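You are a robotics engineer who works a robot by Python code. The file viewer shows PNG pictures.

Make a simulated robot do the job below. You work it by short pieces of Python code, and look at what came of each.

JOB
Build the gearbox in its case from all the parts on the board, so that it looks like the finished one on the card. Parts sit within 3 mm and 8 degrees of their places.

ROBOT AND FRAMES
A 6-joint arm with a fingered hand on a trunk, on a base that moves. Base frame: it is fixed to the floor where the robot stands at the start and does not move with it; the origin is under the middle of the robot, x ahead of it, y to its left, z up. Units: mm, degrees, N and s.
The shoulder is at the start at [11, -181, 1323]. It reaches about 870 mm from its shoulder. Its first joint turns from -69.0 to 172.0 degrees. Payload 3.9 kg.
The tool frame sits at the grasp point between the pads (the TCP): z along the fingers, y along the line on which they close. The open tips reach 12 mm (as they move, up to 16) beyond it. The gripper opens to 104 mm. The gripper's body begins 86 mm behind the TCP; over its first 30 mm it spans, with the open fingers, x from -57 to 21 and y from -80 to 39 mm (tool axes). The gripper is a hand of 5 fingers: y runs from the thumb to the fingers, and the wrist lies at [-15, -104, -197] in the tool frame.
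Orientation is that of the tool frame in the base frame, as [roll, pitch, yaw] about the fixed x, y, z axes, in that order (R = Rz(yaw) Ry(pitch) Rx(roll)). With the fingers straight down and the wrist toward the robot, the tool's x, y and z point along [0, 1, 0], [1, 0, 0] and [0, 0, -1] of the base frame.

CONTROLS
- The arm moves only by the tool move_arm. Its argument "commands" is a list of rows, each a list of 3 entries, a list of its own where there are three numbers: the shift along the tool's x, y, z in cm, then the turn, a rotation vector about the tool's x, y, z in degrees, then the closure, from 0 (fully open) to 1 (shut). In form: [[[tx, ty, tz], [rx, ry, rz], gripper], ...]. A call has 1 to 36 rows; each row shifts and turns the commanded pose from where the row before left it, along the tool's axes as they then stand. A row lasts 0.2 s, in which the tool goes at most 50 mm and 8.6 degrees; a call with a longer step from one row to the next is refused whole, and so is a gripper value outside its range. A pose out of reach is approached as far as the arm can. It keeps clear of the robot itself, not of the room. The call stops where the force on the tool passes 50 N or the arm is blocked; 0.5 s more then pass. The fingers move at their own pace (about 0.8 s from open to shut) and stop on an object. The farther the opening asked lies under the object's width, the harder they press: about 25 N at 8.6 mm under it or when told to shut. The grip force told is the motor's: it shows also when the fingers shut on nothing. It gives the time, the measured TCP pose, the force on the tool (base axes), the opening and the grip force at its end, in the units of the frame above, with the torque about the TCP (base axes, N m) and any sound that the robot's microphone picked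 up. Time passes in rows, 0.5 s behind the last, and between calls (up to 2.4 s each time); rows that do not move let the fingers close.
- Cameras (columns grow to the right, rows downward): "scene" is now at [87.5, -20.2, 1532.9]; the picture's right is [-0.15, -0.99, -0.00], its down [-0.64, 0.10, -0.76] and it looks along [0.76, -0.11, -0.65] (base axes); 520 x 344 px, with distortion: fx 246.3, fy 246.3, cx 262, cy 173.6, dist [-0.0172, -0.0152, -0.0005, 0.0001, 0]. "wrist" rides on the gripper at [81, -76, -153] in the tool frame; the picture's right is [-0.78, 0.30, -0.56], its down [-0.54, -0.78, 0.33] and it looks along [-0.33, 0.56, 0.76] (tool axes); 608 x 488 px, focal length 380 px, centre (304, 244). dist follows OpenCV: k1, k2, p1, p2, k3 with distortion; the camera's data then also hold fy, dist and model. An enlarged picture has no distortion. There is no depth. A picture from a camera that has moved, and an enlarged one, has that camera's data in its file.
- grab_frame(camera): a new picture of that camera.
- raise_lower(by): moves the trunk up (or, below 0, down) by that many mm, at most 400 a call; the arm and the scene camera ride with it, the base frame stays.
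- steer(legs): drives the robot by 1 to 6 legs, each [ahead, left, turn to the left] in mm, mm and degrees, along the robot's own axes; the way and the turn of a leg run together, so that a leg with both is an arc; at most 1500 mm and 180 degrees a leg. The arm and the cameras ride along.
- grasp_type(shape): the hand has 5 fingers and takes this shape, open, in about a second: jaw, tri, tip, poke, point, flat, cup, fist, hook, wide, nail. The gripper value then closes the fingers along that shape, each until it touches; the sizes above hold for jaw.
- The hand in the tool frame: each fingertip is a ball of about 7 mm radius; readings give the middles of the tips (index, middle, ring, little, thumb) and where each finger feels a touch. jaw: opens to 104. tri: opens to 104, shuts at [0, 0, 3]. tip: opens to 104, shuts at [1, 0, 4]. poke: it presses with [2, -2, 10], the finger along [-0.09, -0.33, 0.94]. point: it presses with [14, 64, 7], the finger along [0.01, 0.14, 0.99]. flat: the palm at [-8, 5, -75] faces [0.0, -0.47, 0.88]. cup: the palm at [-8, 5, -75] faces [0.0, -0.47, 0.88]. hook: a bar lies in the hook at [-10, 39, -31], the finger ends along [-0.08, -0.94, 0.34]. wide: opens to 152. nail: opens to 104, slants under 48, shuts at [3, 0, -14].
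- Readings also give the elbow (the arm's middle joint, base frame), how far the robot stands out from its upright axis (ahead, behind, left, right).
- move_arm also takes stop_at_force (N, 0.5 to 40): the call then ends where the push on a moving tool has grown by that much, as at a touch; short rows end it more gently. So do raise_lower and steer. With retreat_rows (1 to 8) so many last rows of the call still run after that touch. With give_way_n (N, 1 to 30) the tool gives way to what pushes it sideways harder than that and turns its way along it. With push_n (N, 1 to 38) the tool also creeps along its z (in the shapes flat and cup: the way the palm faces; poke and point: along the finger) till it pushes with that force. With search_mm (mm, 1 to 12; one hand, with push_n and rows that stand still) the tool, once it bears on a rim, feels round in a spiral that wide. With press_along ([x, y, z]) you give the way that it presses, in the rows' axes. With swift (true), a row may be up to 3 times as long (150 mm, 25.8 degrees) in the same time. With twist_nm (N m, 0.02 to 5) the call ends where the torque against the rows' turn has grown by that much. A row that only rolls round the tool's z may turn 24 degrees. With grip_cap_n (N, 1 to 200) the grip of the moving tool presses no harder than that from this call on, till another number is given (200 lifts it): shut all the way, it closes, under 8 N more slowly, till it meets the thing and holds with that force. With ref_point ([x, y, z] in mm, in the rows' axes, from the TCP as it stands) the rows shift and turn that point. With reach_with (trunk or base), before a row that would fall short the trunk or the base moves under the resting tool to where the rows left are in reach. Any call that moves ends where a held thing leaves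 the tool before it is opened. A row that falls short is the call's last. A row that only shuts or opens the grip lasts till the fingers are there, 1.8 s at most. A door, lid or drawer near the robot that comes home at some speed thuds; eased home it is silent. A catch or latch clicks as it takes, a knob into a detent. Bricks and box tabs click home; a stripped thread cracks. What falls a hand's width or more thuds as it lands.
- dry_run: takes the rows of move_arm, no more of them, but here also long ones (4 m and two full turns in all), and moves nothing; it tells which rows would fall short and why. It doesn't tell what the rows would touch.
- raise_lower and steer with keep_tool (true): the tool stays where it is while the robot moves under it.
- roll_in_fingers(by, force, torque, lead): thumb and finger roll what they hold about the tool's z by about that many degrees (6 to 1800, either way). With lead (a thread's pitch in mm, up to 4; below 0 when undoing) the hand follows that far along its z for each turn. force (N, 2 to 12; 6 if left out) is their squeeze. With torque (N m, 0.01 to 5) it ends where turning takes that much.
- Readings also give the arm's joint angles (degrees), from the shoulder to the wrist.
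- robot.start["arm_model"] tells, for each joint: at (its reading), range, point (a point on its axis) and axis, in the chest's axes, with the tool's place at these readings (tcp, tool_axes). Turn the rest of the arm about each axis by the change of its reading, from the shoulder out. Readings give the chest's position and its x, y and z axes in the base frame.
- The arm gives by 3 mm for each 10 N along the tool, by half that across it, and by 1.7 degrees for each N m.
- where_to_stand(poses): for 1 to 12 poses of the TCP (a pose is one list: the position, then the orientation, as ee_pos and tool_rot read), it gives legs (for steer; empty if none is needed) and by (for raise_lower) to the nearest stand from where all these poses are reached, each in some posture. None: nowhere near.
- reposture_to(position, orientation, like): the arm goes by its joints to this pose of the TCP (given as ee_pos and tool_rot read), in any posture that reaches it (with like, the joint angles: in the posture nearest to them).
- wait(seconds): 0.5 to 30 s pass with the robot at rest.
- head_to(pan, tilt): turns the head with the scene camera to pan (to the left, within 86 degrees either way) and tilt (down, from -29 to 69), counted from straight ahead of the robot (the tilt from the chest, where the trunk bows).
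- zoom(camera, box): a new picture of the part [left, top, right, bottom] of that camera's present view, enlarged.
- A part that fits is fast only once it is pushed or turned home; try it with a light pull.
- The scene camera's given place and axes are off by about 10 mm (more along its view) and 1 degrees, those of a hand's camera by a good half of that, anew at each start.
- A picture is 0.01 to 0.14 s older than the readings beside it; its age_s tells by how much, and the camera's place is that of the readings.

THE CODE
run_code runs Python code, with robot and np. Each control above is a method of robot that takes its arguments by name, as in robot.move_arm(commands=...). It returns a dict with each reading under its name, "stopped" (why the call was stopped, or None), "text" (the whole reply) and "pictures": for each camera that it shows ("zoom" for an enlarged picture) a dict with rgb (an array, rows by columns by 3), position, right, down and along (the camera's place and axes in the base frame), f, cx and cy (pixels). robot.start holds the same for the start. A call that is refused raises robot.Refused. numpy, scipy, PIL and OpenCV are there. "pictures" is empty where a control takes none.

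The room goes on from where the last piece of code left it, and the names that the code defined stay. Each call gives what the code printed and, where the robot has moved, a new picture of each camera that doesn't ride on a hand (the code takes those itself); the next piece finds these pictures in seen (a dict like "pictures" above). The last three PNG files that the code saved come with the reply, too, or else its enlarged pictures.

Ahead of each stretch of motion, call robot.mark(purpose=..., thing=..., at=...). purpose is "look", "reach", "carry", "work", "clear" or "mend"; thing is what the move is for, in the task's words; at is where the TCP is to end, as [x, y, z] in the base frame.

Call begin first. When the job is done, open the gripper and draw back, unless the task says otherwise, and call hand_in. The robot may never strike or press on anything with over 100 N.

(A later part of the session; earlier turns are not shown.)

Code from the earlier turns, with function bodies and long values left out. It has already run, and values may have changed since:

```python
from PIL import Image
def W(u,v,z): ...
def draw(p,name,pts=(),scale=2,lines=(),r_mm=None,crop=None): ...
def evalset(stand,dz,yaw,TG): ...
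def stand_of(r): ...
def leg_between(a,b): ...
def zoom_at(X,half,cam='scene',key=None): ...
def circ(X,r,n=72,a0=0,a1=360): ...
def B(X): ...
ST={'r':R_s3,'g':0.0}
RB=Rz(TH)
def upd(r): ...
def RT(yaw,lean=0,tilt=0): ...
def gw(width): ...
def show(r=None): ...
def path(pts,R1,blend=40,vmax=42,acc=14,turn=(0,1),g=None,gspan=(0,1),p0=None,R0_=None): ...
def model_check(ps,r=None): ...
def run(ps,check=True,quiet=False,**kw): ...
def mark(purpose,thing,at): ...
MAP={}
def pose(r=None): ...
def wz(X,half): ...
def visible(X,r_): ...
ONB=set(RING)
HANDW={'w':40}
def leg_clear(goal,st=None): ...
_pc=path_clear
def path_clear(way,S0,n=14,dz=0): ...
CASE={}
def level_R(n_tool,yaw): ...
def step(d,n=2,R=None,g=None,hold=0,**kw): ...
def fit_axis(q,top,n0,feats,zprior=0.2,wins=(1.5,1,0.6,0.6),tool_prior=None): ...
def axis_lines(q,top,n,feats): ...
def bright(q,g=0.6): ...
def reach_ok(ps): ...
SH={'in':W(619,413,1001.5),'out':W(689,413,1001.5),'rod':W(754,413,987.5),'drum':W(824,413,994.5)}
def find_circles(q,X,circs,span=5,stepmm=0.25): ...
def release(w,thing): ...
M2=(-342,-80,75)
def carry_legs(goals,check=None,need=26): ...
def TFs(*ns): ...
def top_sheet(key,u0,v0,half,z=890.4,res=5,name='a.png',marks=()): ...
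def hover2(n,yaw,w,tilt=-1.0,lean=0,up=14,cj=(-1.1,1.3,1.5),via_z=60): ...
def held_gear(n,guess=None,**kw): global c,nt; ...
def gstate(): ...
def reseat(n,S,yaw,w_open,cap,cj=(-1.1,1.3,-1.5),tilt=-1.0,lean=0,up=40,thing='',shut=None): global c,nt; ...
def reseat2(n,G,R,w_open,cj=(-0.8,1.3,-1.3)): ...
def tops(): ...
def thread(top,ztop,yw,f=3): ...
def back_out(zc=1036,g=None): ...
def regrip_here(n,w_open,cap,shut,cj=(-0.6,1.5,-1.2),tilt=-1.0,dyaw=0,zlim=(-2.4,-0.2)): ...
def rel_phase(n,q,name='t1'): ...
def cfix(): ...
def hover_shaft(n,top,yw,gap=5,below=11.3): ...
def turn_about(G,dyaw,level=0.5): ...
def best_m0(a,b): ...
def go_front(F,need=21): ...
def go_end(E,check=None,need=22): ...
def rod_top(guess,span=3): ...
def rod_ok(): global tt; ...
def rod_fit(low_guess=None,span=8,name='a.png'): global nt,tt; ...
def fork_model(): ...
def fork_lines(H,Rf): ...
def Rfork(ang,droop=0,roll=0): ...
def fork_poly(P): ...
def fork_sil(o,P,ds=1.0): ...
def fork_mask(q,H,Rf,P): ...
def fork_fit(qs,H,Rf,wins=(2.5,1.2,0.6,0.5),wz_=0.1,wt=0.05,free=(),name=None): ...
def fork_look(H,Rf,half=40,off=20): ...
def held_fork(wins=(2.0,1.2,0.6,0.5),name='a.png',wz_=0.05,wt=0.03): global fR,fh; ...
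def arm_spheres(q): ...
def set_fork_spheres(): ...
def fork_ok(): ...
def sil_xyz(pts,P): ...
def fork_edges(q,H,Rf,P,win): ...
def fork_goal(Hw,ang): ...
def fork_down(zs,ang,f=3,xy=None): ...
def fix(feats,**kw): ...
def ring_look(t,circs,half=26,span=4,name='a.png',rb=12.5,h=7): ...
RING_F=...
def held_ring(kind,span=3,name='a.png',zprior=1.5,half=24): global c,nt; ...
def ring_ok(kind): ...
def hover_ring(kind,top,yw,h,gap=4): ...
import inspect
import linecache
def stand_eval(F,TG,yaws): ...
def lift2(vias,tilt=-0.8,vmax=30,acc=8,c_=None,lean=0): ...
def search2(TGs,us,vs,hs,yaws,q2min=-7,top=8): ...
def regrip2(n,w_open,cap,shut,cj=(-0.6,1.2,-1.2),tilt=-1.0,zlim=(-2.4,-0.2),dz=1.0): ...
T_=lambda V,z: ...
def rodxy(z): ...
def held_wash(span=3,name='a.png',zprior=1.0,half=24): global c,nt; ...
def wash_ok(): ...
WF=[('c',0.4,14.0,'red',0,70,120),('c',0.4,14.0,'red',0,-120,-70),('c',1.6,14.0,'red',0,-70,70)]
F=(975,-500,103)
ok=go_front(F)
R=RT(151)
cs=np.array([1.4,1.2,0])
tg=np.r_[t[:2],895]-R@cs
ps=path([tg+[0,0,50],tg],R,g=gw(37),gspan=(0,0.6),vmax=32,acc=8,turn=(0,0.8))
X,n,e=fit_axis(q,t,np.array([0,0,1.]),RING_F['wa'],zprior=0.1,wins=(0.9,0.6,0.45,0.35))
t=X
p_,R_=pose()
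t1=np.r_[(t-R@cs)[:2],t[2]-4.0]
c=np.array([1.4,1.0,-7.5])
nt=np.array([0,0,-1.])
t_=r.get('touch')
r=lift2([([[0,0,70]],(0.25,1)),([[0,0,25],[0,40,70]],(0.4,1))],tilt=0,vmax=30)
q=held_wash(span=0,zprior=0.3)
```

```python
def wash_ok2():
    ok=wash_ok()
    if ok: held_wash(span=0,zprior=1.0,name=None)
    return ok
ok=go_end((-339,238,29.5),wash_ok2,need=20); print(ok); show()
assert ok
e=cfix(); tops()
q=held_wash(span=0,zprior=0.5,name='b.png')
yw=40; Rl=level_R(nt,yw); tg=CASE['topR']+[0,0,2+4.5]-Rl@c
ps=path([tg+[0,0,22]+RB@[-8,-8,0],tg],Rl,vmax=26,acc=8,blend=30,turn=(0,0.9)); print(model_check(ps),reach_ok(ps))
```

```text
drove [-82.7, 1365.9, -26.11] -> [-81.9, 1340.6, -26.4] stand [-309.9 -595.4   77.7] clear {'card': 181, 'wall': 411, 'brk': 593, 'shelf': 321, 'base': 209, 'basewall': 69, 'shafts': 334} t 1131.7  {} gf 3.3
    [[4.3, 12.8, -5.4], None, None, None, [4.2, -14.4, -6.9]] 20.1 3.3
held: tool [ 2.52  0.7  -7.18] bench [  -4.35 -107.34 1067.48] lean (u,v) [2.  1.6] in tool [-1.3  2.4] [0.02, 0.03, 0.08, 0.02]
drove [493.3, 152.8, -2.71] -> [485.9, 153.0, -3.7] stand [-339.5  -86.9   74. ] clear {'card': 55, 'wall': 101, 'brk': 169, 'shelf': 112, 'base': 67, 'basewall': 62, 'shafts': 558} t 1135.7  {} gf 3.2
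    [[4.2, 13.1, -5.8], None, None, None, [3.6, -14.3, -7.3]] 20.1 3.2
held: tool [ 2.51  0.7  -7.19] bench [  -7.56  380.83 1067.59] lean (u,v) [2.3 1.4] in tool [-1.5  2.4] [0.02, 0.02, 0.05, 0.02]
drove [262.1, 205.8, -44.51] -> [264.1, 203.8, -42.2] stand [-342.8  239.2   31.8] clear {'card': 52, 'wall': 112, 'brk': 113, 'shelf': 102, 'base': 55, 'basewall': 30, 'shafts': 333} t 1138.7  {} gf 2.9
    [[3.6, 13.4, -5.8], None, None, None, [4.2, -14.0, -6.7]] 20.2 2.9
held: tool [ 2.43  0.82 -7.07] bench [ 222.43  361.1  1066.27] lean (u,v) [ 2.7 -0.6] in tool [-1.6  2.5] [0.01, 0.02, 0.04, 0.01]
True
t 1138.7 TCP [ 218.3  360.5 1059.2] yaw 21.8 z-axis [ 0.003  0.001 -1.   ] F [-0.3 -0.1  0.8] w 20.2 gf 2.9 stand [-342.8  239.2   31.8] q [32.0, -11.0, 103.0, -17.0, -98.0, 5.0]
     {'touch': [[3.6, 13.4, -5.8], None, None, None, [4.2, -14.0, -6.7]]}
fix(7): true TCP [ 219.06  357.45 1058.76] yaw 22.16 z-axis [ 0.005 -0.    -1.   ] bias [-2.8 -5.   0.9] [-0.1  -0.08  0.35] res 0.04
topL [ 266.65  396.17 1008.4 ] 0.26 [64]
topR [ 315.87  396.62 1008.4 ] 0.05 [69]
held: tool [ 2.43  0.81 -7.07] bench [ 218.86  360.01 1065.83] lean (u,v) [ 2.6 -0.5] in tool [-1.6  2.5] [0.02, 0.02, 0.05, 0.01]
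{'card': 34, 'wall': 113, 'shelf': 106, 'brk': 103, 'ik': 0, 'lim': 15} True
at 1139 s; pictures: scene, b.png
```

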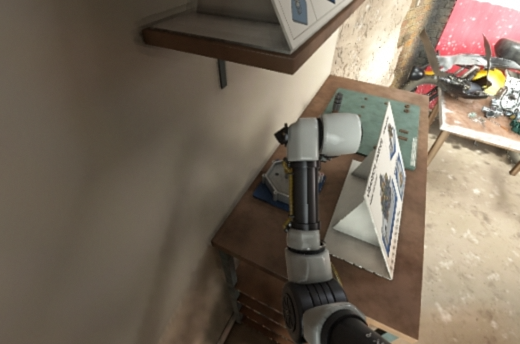

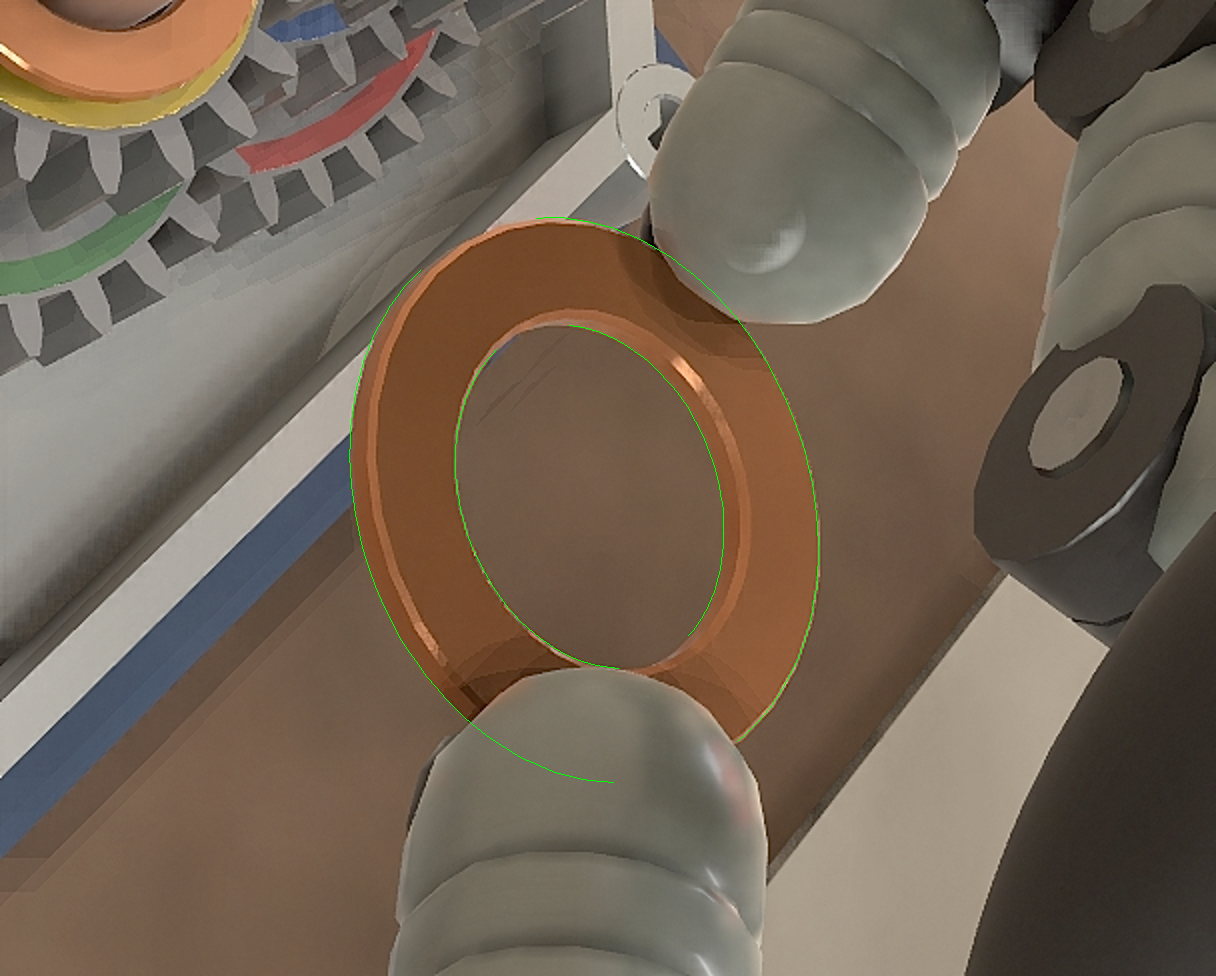

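```python
CASE['topR']=W(316.15,396.5,1008.4)
tg=CASE['topR']+RB@[0.8,1.7,2+4.0]-Rl@c
r=run(path([tg+[0,0,22]+RB@[-8,-8,0],tg],Rl,vmax=26,acc=8,blend=30,turn=(0,0.9)))
e=cfix(); q=held_wash(span=0,zprior=0.5)
p_,R_=pose(); off=RB.T@(p_+R_@c-CASE['topR']); print('off',off.round(2))
draw(bright(q,0.7),'a.png',lines=axis_lines(q,p_+R_@c,R_@nt,RING_F['wa'])+[(circ(CASE['topR'],6.95),(255,0,0))],scale=2)
```

```text
check {'card': 34, 'wall': 111, 'shelf': 106, 'brk': 103, 'ik': 0, 'lim': 14} 8 rows
t 1140.8 TCP [ 319.7  394.1 1008.4] yaw 40.3 z-axis [ 0.05   0.008 -0.999] F [0.1 0.3 1.3] w 20.7 gf 3.5 stand [-342.8  239.    31.8] q [42.0, -1.0, 76.0, 3.0, -78.0, -8.0]
     {'touch': [[4.3, 13.2, -7.5], None, None, None, [3.5, -15.6, -7.1]], "joints allow a turn about the tool's z of": [100.0, -60.0]}
fix(4): true TCP [ 318.75  395.89 1008.26] yaw 40.2 z-axis [ 0.05   0.005 -0.999] bias [-3.7 -3.2  0.8] [-0.24 -0.07  0.22] res 0.03
held: tool [ 2.62  0.23 -7.1 ] bench [ 316.88  398.01 1015.28] lean (u,v) [-2.4 -2.2] in tool [-1.7 -0.9] [0.03, 0.03, 0.02, 0.03]
off [0.73 1.51 6.88]
at 1141 s; pictures: scene, a.png
```

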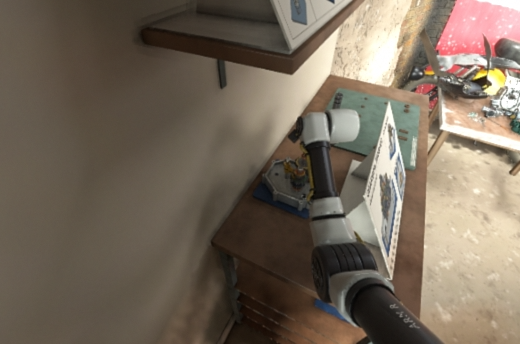

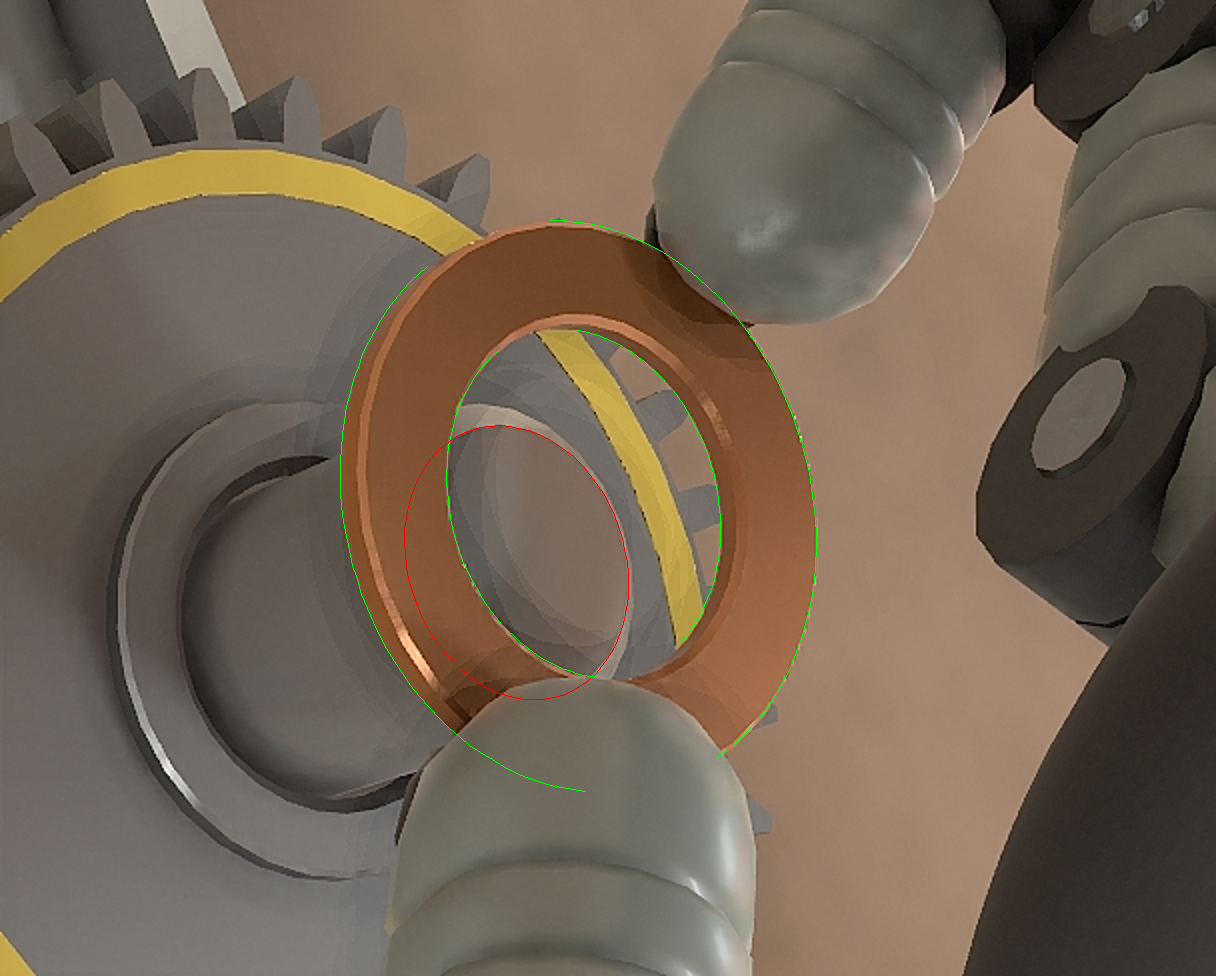

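```python
p_,R_=pose(); G=np.r_[CASE['topR'][:2],1011.8]; tg=G-R_@c
r=run(path([tg],R_,vmax=2,acc=2))
e=cfix(); q=held_wash(span=0,zprior=0.5,name=None)
p_,R_=pose(); off=RB.T@(p_+R_@c-CASE['topR']); print('off',off.round(2))
if np.linalg.norm(off[:2])<1.3:
    d=RB@np.r_[-off[:2],0]*0.7; L=off[2]+5
    r=run([(p_+d*min(1,k*3)-[0,0,k*L],R_,1.0) for k in (0.2,0.4,0.6,0.8,1.0)],stop_at_force=2)
    e=cfix(); q=held_wash(span=0,zprior=0.5); print(r.get('touch'))
else: q=held_wash(span=0,zprior=0.5)
```

```text
check {'card': 33, 'wall': 112, 'shelf': 153, 'brk': 130, 'ik': 0, 'lim': 23} 2 rows
t 1141.5 TCP [ 318.2  395.7 1004.4] yaw 40.1 z-axis [ 0.05   0.005 -0.999] F [0.4 0.2 0.2] w 20.8 gf 3.1 stand [-342.8  239.1   31.8] q [41.0, -0.0, 76.0, 3.0, -78.0, -8.0]
     {'touch': [[4.0, 13.0, -7.2], None, None, None, [3.8, -14.8, -7.2]], "joints allow a turn about the tool's z of": [100.0, -60.0]}
fix(4): true TCP [ 317.84  393.41 1004.32] yaw 40.11 z-axis [ 0.052  0.005 -0.999] bias [-4.  -5.5  0.7] [-0.24 -0.16  0.22] res 0.04
held: tool [ 2.26  0.24 -7.08] bench [ 316.2   395.26 1011.33] lean (u,v) [-2.6 -2. ] in tool [-1.6 -0.9] [0.05, 0.03, 0.01, 0.05]
off [ 0.05 -1.24  2.93]
check {'card': 33, 'wall': 113, 'shelf': 157, 'brk': 132, 'ik': 0, 'lim': 23} 5 rows
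t 1142.9 TCP [317.2 393.5 996. ] yaw 40.1 z-axis [ 0.052  0.005 -0.999] F [0.3 0.4 0.9] w 21.0 gf 3.1 stand [-342.8  239.1   31.8] q [40.0, -1.0, 75.0, 3.0, -76.0, -8.0]
     {'touch': [[3.0, 13.0, -7.4], None, None, None, [3.3, -15.6, -7.0]], "joints allow a turn about the tool's z of": [100.0, -60.0]}
fix(4): true TCP [317.55 394.46 996.04] yaw 40.18 z-axis [ 0.049  0.004 -0.999] bias [-3.6 -4.4  0.7] [-0.28 -0.01  0.3 ] res 0.05
held: tool [ 2.26  0.26 -7.09] bench [ 315.95  396.33 1003.07] lean (u,v) [-5.1  0.1] in tool [ 1.7 -1.5] [0.05, 0.07, 0.09, 0.16]
[[3.0, 13.0, -7.4], None, None, None, [3.3, -15.6, -7.0]]
at 1144 s; pictures: scene, a.png
```

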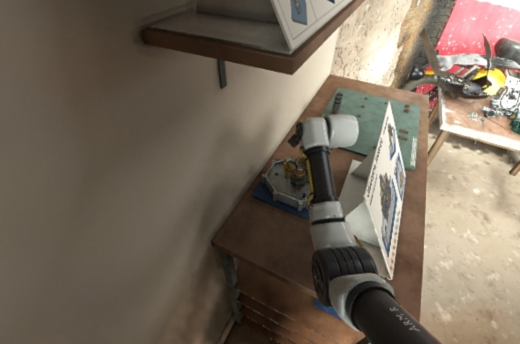

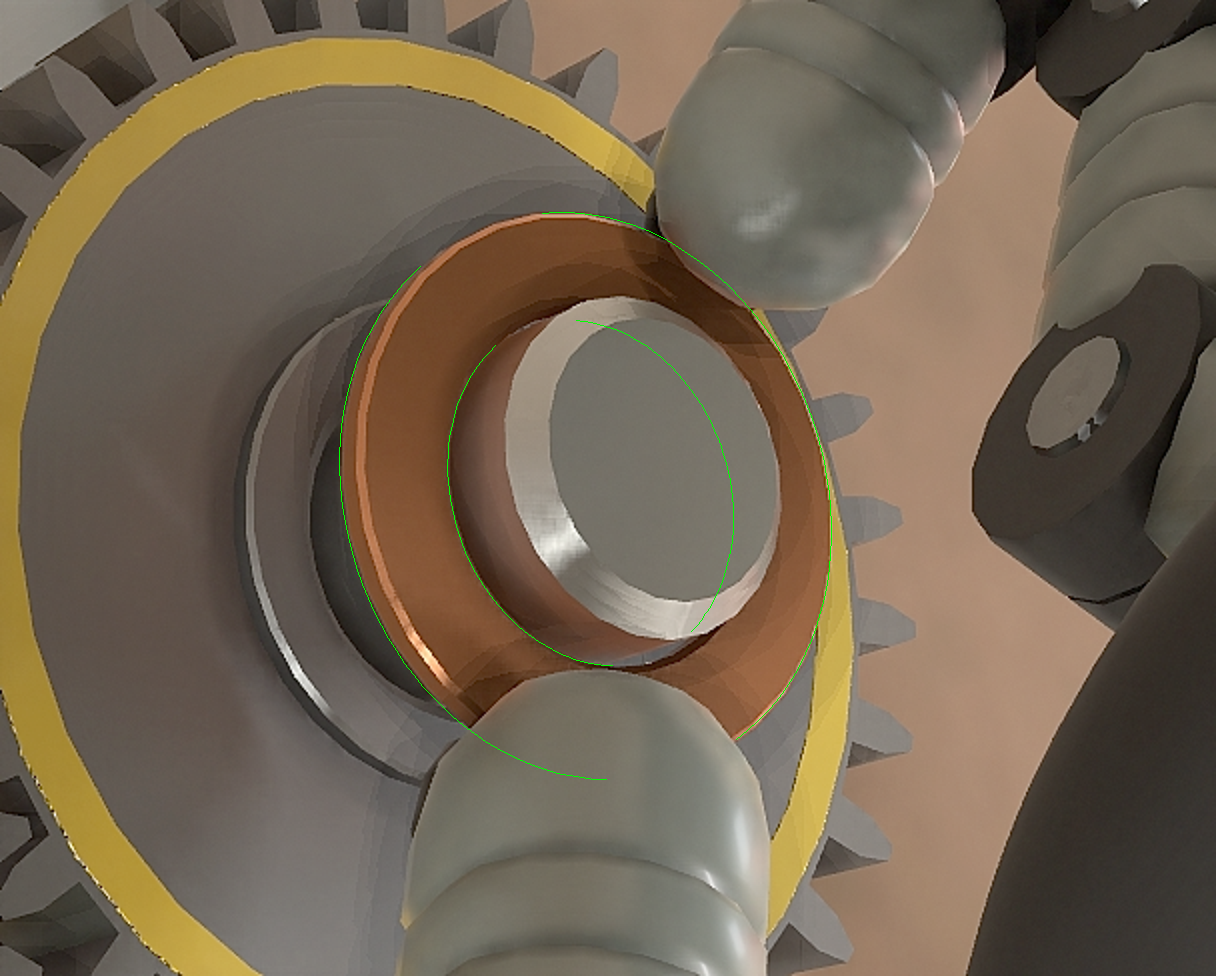

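```python
r=release(36,'second copper washer')
r=back_out(1026)
e=cfix()
X=np.r_[CASE['yelL'][:2],991.2]; q=wz(X,26)
Xw,n,e=fit_axis(q,X,np.array([0,0,1.]),WF,zprior=0.1,wins=(1.2,0.8,0.5)); print(B(Xw).round(2),np.degrees(RB.T@n)[:2].round(1),e)
draw(bright(q,0.7),'a.png',lines=axis_lines(q,Xw,n,WF),scale=1.5)
Image.fromarray(bright(wz(W(293,430,965),70),0.6)['rgb']).resize((1216,976),Image.BICUBIC).save('w.png')
```

```text
check {'card': 34, 'wall': 112, 'shelf': 164, 'brk': 134, 'ik': 0, 'lim': 23} 1 rows
t 1145.2 TCP [317.4 394.4 995.9] yaw 40.2 z-axis [ 0.049  0.004 -0.999] F [0.2 0.3 0.4] w 35.8 gf 0.0 stand [-342.8  239.    31.8] q [40.0, -1.0, 75.0, 3.0, -76.0, -8.0]
     {'mean force': [0.3, -0.18, 0.02], "joints allow a turn about the tool's z of": [100.0, -60.0]}
check {'card': 34, 'wall': 113, 'shelf': 102, 'brk': 101, 'ik': 0, 'lim': 13} 7 rows
t 1147.0 TCP [ 218.6  358.1 1058.7] yaw 21.7 z-axis [-0.001 -0.002 -1.   ] F [0.1 0.  0.4] w 36.1 gf 0.0 stand [-342.8  239.1   31.8] q [32.0, -10.0, 103.0, -17.0, -98.0, 5.0]
     {"joints allow a turn about the tool's z of": [10.0, -80.0]}
fix(7): true TCP [ 220.43  357.85 1058.73] yaw 21.84 z-axis [ 0.001  0.002 -1.   ] bias [-1.8 -4.7  0.7] [-0.08 -0.11  0.43] res 0.04
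[318.28 396.67 991.2 ] [-0.8  0.1] [(12, 0.05, 0.05), (12, 0.03, 0.03), (28, -0.01, 0.03)]
at 1147 s; pictures: scene, a.png, w.png
```

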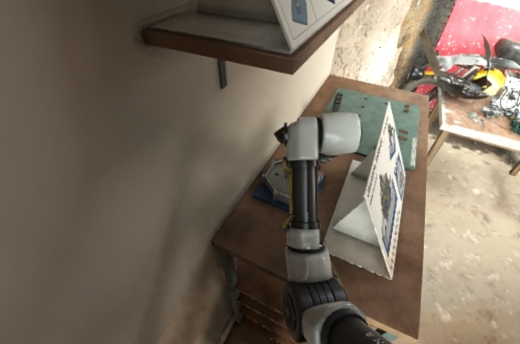

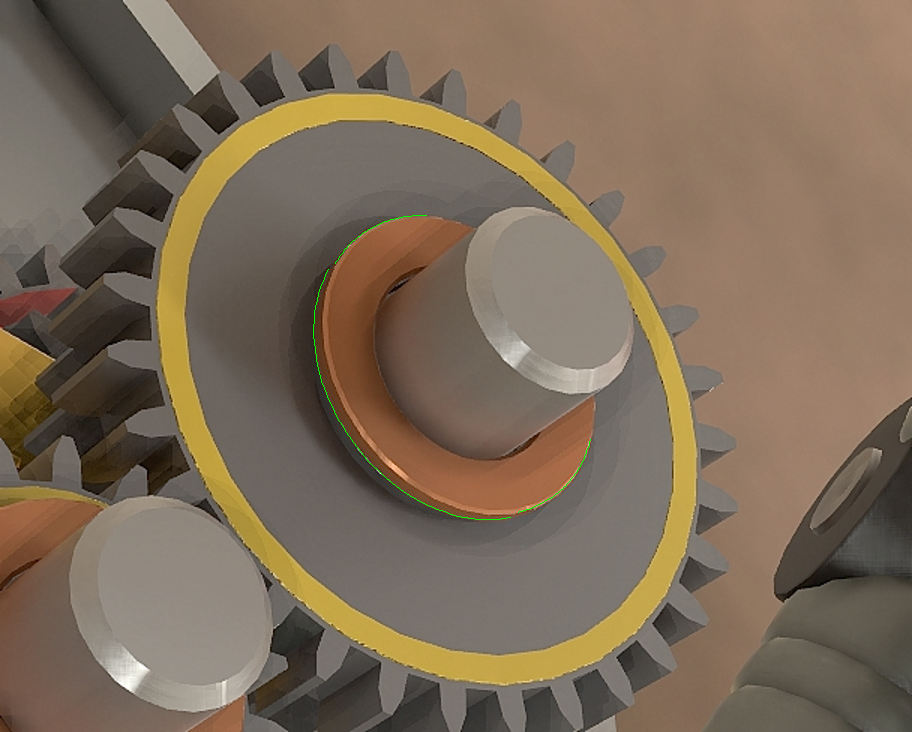

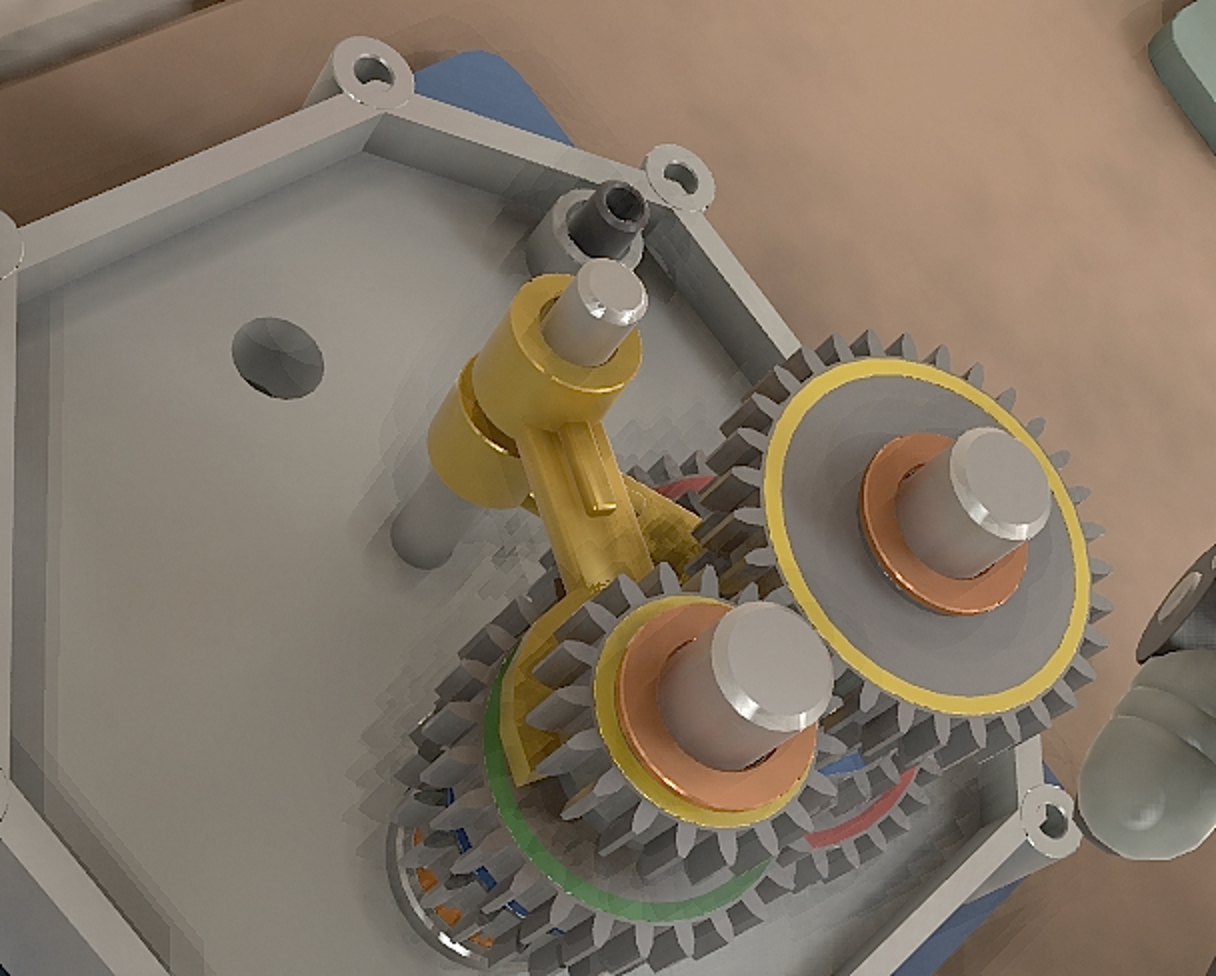

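```python
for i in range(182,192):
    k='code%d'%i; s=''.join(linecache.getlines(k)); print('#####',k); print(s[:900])
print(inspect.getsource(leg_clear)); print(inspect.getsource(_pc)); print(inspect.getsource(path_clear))
HANDW['w']=34
for st in [(-338,228,36.5),(-338,240,36),(-338,228,40),(-338,240,40),(-338,214,38)]:
    print(st,[(y,evalset(st,0,y,[(291.7,480.4,1060),(291.7,480.4,985)])) for y in (38,)],leg_clear(st,np.array(M2,float))[0])
```

```text
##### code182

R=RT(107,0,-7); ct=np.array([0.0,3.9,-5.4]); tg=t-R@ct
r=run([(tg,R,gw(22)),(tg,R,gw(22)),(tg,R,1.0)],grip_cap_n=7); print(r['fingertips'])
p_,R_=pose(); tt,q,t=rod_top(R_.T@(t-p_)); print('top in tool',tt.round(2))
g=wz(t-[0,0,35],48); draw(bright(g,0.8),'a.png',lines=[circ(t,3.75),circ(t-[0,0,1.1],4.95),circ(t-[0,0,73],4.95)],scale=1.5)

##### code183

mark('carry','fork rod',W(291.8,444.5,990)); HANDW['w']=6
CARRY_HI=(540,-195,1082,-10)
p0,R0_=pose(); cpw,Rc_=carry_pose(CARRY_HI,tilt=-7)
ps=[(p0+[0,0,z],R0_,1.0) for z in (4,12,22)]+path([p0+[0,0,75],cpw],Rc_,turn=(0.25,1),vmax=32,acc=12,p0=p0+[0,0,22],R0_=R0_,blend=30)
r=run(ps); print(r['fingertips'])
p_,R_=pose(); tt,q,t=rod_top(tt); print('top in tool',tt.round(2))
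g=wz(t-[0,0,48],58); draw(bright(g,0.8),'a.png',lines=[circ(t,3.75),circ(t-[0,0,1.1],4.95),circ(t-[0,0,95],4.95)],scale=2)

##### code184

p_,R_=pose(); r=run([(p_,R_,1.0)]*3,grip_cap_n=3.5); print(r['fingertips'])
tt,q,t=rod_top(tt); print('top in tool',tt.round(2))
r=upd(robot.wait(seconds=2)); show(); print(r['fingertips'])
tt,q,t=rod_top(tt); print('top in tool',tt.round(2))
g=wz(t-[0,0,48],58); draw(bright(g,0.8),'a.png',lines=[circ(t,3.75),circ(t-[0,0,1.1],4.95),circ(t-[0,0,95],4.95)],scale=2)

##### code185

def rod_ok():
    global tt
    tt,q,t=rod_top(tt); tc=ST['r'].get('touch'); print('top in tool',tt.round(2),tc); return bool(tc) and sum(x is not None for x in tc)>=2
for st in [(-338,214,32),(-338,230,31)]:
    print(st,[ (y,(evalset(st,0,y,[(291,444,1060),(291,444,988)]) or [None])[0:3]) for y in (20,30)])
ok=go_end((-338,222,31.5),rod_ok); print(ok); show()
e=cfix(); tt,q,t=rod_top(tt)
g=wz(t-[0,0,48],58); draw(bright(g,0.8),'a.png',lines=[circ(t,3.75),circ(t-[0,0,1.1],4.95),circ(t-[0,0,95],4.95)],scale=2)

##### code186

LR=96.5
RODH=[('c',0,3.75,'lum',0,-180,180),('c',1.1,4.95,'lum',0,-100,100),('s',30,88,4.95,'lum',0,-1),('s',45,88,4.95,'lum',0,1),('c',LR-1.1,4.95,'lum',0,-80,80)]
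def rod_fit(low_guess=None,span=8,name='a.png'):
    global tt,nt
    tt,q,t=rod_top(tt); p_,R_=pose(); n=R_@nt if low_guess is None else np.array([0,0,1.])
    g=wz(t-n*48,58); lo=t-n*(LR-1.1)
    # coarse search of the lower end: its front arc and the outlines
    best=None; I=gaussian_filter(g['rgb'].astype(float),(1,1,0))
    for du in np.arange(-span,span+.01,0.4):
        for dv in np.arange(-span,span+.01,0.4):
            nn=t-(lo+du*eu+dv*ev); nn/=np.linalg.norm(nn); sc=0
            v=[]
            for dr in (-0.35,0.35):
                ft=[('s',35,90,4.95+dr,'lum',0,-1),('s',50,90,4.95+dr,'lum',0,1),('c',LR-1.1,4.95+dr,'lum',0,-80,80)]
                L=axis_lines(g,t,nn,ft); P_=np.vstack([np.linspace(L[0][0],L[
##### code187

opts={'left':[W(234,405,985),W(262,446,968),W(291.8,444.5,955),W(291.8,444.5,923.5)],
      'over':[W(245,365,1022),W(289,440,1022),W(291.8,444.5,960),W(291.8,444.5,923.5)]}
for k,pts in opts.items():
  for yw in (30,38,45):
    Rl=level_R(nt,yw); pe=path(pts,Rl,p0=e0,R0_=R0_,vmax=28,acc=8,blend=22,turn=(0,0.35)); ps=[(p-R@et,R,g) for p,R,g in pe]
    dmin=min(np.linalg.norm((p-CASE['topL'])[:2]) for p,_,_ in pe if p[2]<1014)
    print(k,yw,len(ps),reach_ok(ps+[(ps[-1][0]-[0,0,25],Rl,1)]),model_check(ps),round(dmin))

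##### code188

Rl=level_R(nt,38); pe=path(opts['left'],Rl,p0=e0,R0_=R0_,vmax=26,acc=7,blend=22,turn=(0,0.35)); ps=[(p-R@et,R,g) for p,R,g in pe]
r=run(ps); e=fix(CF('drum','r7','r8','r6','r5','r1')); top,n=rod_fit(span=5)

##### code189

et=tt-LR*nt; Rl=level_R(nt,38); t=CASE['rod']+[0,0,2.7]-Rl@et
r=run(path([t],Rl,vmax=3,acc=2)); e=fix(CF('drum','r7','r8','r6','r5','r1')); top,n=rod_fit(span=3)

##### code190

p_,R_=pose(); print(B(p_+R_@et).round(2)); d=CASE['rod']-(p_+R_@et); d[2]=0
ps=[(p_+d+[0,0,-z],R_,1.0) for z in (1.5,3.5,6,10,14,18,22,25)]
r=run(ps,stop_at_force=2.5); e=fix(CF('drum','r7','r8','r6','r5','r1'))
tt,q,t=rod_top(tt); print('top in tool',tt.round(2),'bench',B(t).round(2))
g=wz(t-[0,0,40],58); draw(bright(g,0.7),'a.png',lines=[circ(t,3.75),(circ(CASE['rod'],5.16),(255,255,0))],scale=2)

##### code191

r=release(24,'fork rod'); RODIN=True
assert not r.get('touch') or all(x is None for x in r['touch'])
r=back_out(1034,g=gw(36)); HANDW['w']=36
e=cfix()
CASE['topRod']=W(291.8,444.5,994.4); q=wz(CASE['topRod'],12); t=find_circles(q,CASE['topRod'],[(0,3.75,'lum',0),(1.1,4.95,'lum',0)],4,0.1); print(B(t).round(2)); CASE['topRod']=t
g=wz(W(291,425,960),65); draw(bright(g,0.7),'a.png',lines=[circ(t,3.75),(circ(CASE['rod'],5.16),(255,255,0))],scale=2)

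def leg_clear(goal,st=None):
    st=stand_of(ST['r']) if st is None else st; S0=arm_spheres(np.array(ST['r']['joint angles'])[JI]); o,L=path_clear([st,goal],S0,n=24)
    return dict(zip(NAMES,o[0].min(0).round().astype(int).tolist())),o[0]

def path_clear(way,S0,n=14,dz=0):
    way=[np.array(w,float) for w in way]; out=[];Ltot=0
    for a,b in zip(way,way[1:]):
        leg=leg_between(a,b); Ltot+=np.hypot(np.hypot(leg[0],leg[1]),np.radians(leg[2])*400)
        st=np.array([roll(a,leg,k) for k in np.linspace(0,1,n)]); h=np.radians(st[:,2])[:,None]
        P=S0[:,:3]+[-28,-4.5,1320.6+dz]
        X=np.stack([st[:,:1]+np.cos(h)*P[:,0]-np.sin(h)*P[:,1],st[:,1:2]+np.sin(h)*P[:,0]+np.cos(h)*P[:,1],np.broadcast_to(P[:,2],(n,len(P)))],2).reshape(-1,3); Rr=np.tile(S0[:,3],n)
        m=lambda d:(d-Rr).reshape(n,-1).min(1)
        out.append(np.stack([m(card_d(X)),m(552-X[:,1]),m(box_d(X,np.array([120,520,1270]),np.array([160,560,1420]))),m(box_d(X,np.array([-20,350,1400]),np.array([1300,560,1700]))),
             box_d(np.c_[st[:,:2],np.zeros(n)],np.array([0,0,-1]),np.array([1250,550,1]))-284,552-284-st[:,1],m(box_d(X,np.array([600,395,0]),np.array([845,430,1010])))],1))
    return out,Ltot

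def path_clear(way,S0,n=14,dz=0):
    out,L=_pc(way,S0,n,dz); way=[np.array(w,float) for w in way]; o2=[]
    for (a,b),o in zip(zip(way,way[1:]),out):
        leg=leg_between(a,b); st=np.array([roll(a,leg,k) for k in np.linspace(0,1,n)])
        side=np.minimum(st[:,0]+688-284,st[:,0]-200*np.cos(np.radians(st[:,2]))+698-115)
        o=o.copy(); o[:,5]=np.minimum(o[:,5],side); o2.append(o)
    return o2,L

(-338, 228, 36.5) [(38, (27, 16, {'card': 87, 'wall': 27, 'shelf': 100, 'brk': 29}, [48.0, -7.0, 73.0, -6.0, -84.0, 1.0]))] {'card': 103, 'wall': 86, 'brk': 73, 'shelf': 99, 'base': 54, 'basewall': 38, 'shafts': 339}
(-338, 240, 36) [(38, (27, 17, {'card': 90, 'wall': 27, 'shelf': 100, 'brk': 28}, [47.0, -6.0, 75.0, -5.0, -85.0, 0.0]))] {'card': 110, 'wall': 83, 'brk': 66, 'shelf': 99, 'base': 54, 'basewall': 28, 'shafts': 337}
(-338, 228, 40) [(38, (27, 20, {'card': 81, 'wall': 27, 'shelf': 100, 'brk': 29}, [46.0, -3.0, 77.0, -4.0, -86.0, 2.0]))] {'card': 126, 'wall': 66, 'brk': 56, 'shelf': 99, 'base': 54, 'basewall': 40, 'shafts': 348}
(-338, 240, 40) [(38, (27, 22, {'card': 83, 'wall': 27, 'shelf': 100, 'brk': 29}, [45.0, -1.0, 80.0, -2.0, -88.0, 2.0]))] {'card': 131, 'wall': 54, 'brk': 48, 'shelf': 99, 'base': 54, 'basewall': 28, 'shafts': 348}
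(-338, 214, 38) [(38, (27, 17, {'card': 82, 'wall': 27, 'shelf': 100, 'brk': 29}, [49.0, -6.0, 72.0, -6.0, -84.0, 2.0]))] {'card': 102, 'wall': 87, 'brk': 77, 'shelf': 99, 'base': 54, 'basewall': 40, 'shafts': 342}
at 1147 s; pictures: none, as the robot has not moved
```

```python
F=(850,-358,111); HANDW['w']=36
print(stand_eval(F,[(824,413,980),(824,413,1060)],(107,)))
mark('reach','shift drum',SH['drum']-[0,0,18])
ok=go_front(F); print(ok); show()
r=upd(robot.grasp_type(shape='tri')); ST['g']=0.0; HANDW['w']=104
top=SH['drum'].copy(); q=wz(top-[0,0,45],62)
L=[circ(top,7)]+[circ(np.r_[top[:2],z],17) for z in (983,914.4)]
draw(bright(q,0.8),'a.png',lines=L,scale=2)
z=zoom_at(top-[0,0,45],60); Image.fromarray(bright(z,0.7)['rgb']).resize((1040,688),Image.BICUBIC).save('s.png')
```

```text
[(107, (78, 24, [64, 2, 26, -1, -53, 3]))]
drove [-261.9, -195.4, 43.19] -> [-263.2, -193.7, 42.0] stand [-347.4  -80.4   73.8] clear {'card': 74, 'wall': 94, 'brk': 95, 'shelf': 100, 'base': 59, 'basewall': 29, 'shafts': 331} t 1150.3  {} gf 0.0
drove [-501.0, -138.6, 4.19] -> [-496.1, -132.9, 4.9] stand [-336.1 -593.8   78.7] clear {'card': 64, 'wall': 106, 'brk': 169, 'shelf': 112, 'base': 73, 'basewall': 56, 'shafts': 553} t 1153.6  {} gf 0.2
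drove [136.3, -1217.9, 32.29] -> [133.9, -1236.3, 29.6] stand [ 876.1 -386.7  108.3] clear {'card': 64, 'wall': 270, 'brk': 539, 'shelf': 226, 'base': 74, 'basewall': 68, 'shafts': 139} t 1161.2  {} gf 0.0
True
t 1161.2 TCP [ 889.6  189.1 1059.9] yaw 98.0 z-axis [-0.003 -0.004 -1.   ] F [ 0.5  0.2 -0.5] w 36.1 gf 0.0 stand [ 876.1 -386.7  108.3] q [32.0, -10.0, 103.0, -17.0, -98.0, 5.0]
at 1163 s; pictures: scene, a.png, s.png
```

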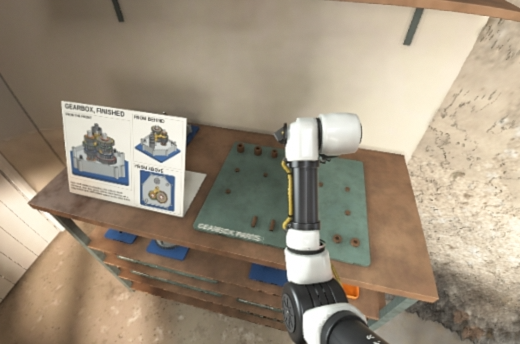

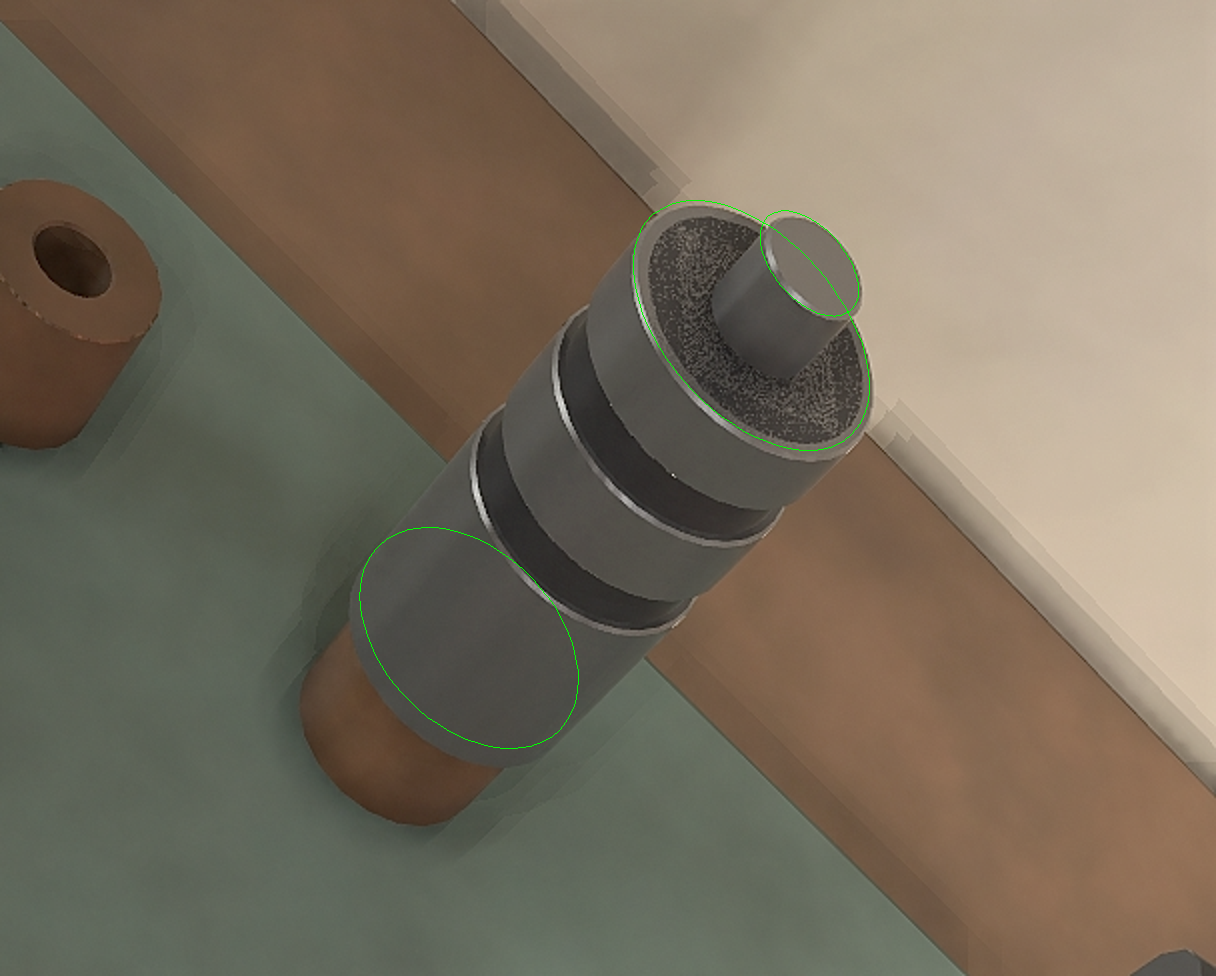

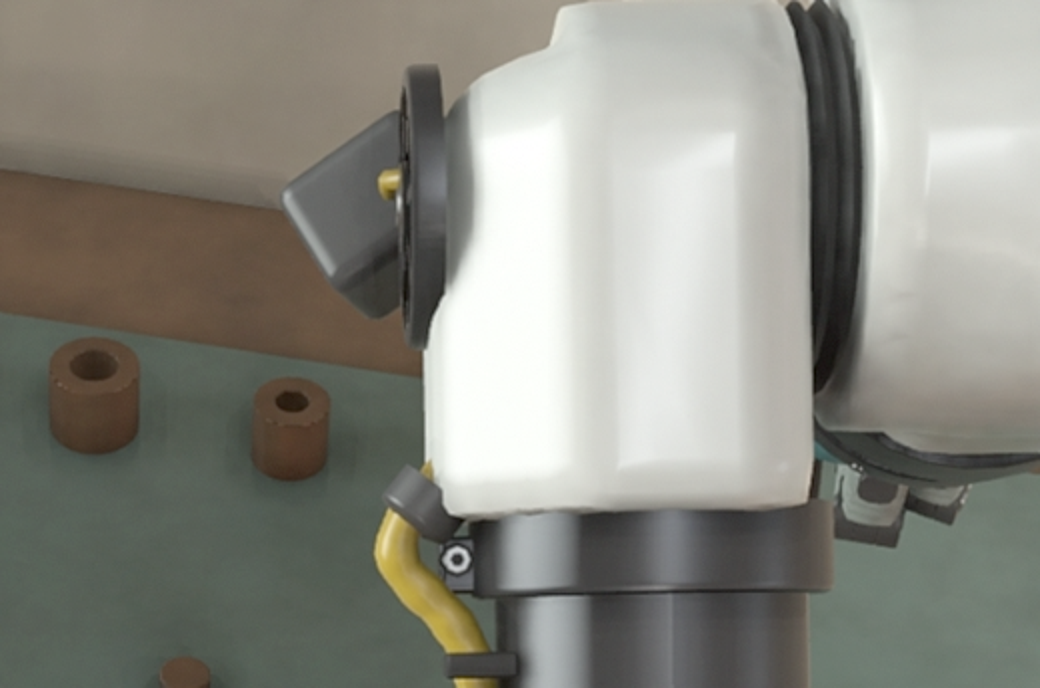

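```python
st=stand_of(ST['r']); HANDW['w']=46
print('now',stand_eval(tuple(st),[(824,413,978)],(107,)))
for F in [(865,-340,111),(868,-330,112),(860,-325,112),(872,-325,114)]:
    print(F,stand_eval(F,[(824,413,978),(824,413,1060)],(107,112)),leg_between(st,np.array(F,float)),leg_clear(F)[0])
# drum profile
top=SH['drum'].copy()
DF=[('c',0,6.2,'lum',0,-180,180),('s',14,22,18,'lum',0,-1),('s',14,22,18,'lum',0,1),('s',50,78,18,'lum',0,-1),('s',50,78,18,'lum',0,1)]
for rb in (17,17.5,18):
    F_=[f if f[0]=='c' else f[:3]+(rb,)+f[4:] for f in DF]
    tp,n,e=fit_axis(q,top,np.array([0,0,1.]),F_,zprior=3,wins=(1.5,1.0,0.6)); print(rb,B(tp).round(2),np.degrees(RB.T@n)[:2].round(2),e)
```

```text
now [(107, None)]
(865, -340, 111) [(107, (77, 23, [58, 0, 38, -3, -59, 5])), (112, (77, 24, [58, 1, 38, 1, -59, -2]))] [47.8, -5.3, 2.69] {'card': 245, 'wall': 252, 'brk': 707, 'shelf': 211, 'base': 56, 'basewall': 608, 'shafts': 120}
(868, -330, 112) [(107, (77, 23, [54, 0, 45, -3, -63, 6])), (112, (77, 24, [54, 1, 45, 1, -63, -1]))] [56.1, -12.0, 3.69] {'card': 238, 'wall': 242, 'brk': 698, 'shelf': 202, 'base': 46, 'basewall': 598, 'shafts': 113}
(860, -325, 112) [(107, (77, 24, [52, 1, 50, -2, -65, 5])), (112, (77, 25, [52, 2, 50, 2, -65, -1]))] [63.5, -6.2, 3.69] {'card': 229, 'wall': 237, 'brk': 688, 'shelf': 198, 'base': 41, 'basewall': 593, 'shafts': 109}
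(872, -325, 114) [(107, (78, 25, [51, 2, 51, -3, -65, 6])), (112, (77, 26, [51, 3, 51, 2, -65, 0]))] [59.1, -18.5, 5.69] {'card': 226, 'wall': 238, 'brk': 686, 'shelf': 198, 'base': 41, 'basewall': 593, 'shafts': 110}
17 [ 824.13  404.87 1000.17] [-0.41 -4.43] [(62, 0.07, 0.09), (30, 0.03, 0.03), (30, -0.02, 0.02), (24, 0.07, 0.36), (30, 0.04, 0.12)]
17.5 [824.13 413.58 994.11] [-0.63 -6.32] [(60, 0.05, 0.1), (30, 0.02, 0.06), (30, 0.03, 0.1), (12, -0.24, 0.24), (30, -0.2, 0.2)]
18 [824.45 418.31 990.8 ] [-0.35 -8.21] [(56, 0.07, 0.16), (29, -0.01, 0.05), (20, -0.09, 0.14), (13, -0.31, 0.31), (30, -0.29, 0.29)]
at 1163 s; pictures: none, as the robot has not moved
```

```python
ok=carry_legs([(864,-333,111.5)],need=28); show()
R=RT(108,0,-2); cd=np.array([-0.8,2.2,0]); HANDW['w']=48
tg=np.r_[SH['drum'][:2],1012]-R@cd
ps=path([tg+[0,0,22]+RB@[4,-25,0],tg],R,g=gw(48),gspan=(0,0.7),vmax=35,acc=10,blend=25,turn=(0,0.8))
assert reach_ok(ps+[(tg-[0,0,36],R,gw(48))])
r=run(ps); print(r['fingertips'])
q=wz(SH['drum']-[0,0,40],62)
top=find_circles(q,SH['drum'],[(0,6.2,'lum',0),(11.5,16.5,'lum',0)],7); print(B(top))
L=[circ(top,6.2)]+[circ(np.r_[top[:2],z],17.5) for z in (982,971,966,914.4)]
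draw(bright(q,0.8),'a.png',lines=L,scale=2)
```

```text
drove [54.7, -6.9, 3.19] -> [58.0, -2.7, 2.9] stand [ 859.1 -331.3  111.2] clear {'card': 239, 'wall': 245, 'brk': 699, 'shelf': 205, 'base': 49, 'basewall': 601, 'shafts': 115} t 1164.3  {} gf 0.1
t 1164.3 TCP [ 844.1  244.6 1060.4] yaw 101.4 z-axis [-0.003 -0.002 -1.   ] F [-0.4 -0.1  0.2] w 102.1 gf 0.1 stand [ 859.1 -331.3  111.2] q [32.0, -10.0, 103.0, -17.0, -98.0, 5.0]
check {'card': 221, 'wall': 81, 'shelf': 146, 'brk': 634, 'ik': 0, 'lim': 14} 8 rows
t 1166.2 TCP [ 824.   410.9 1012. ] yaw 107.8 z-axis [-0.014  0.032 -0.999] F [-1.1 -0.5 -0.5] w 47.6 gf 0.1 stand [ 859.1 -331.5  111.2] q [54.0, -0.0, 52.0, -3.0, -67.0, 4.0]
     {"joints allow a turn about the tool's z of": [50.0, -40.0]}
[[9.2, 30.7, 3.7], [-9.4, 30.7, 3.2], [-25.2, -6.5, -54.5], [-35.5, -7.7, -61.9], [0.4, -32.0, 3.3]]
[823.25 412.75 994.5 ]
at 1166 s; pictures: scene, a.png
```

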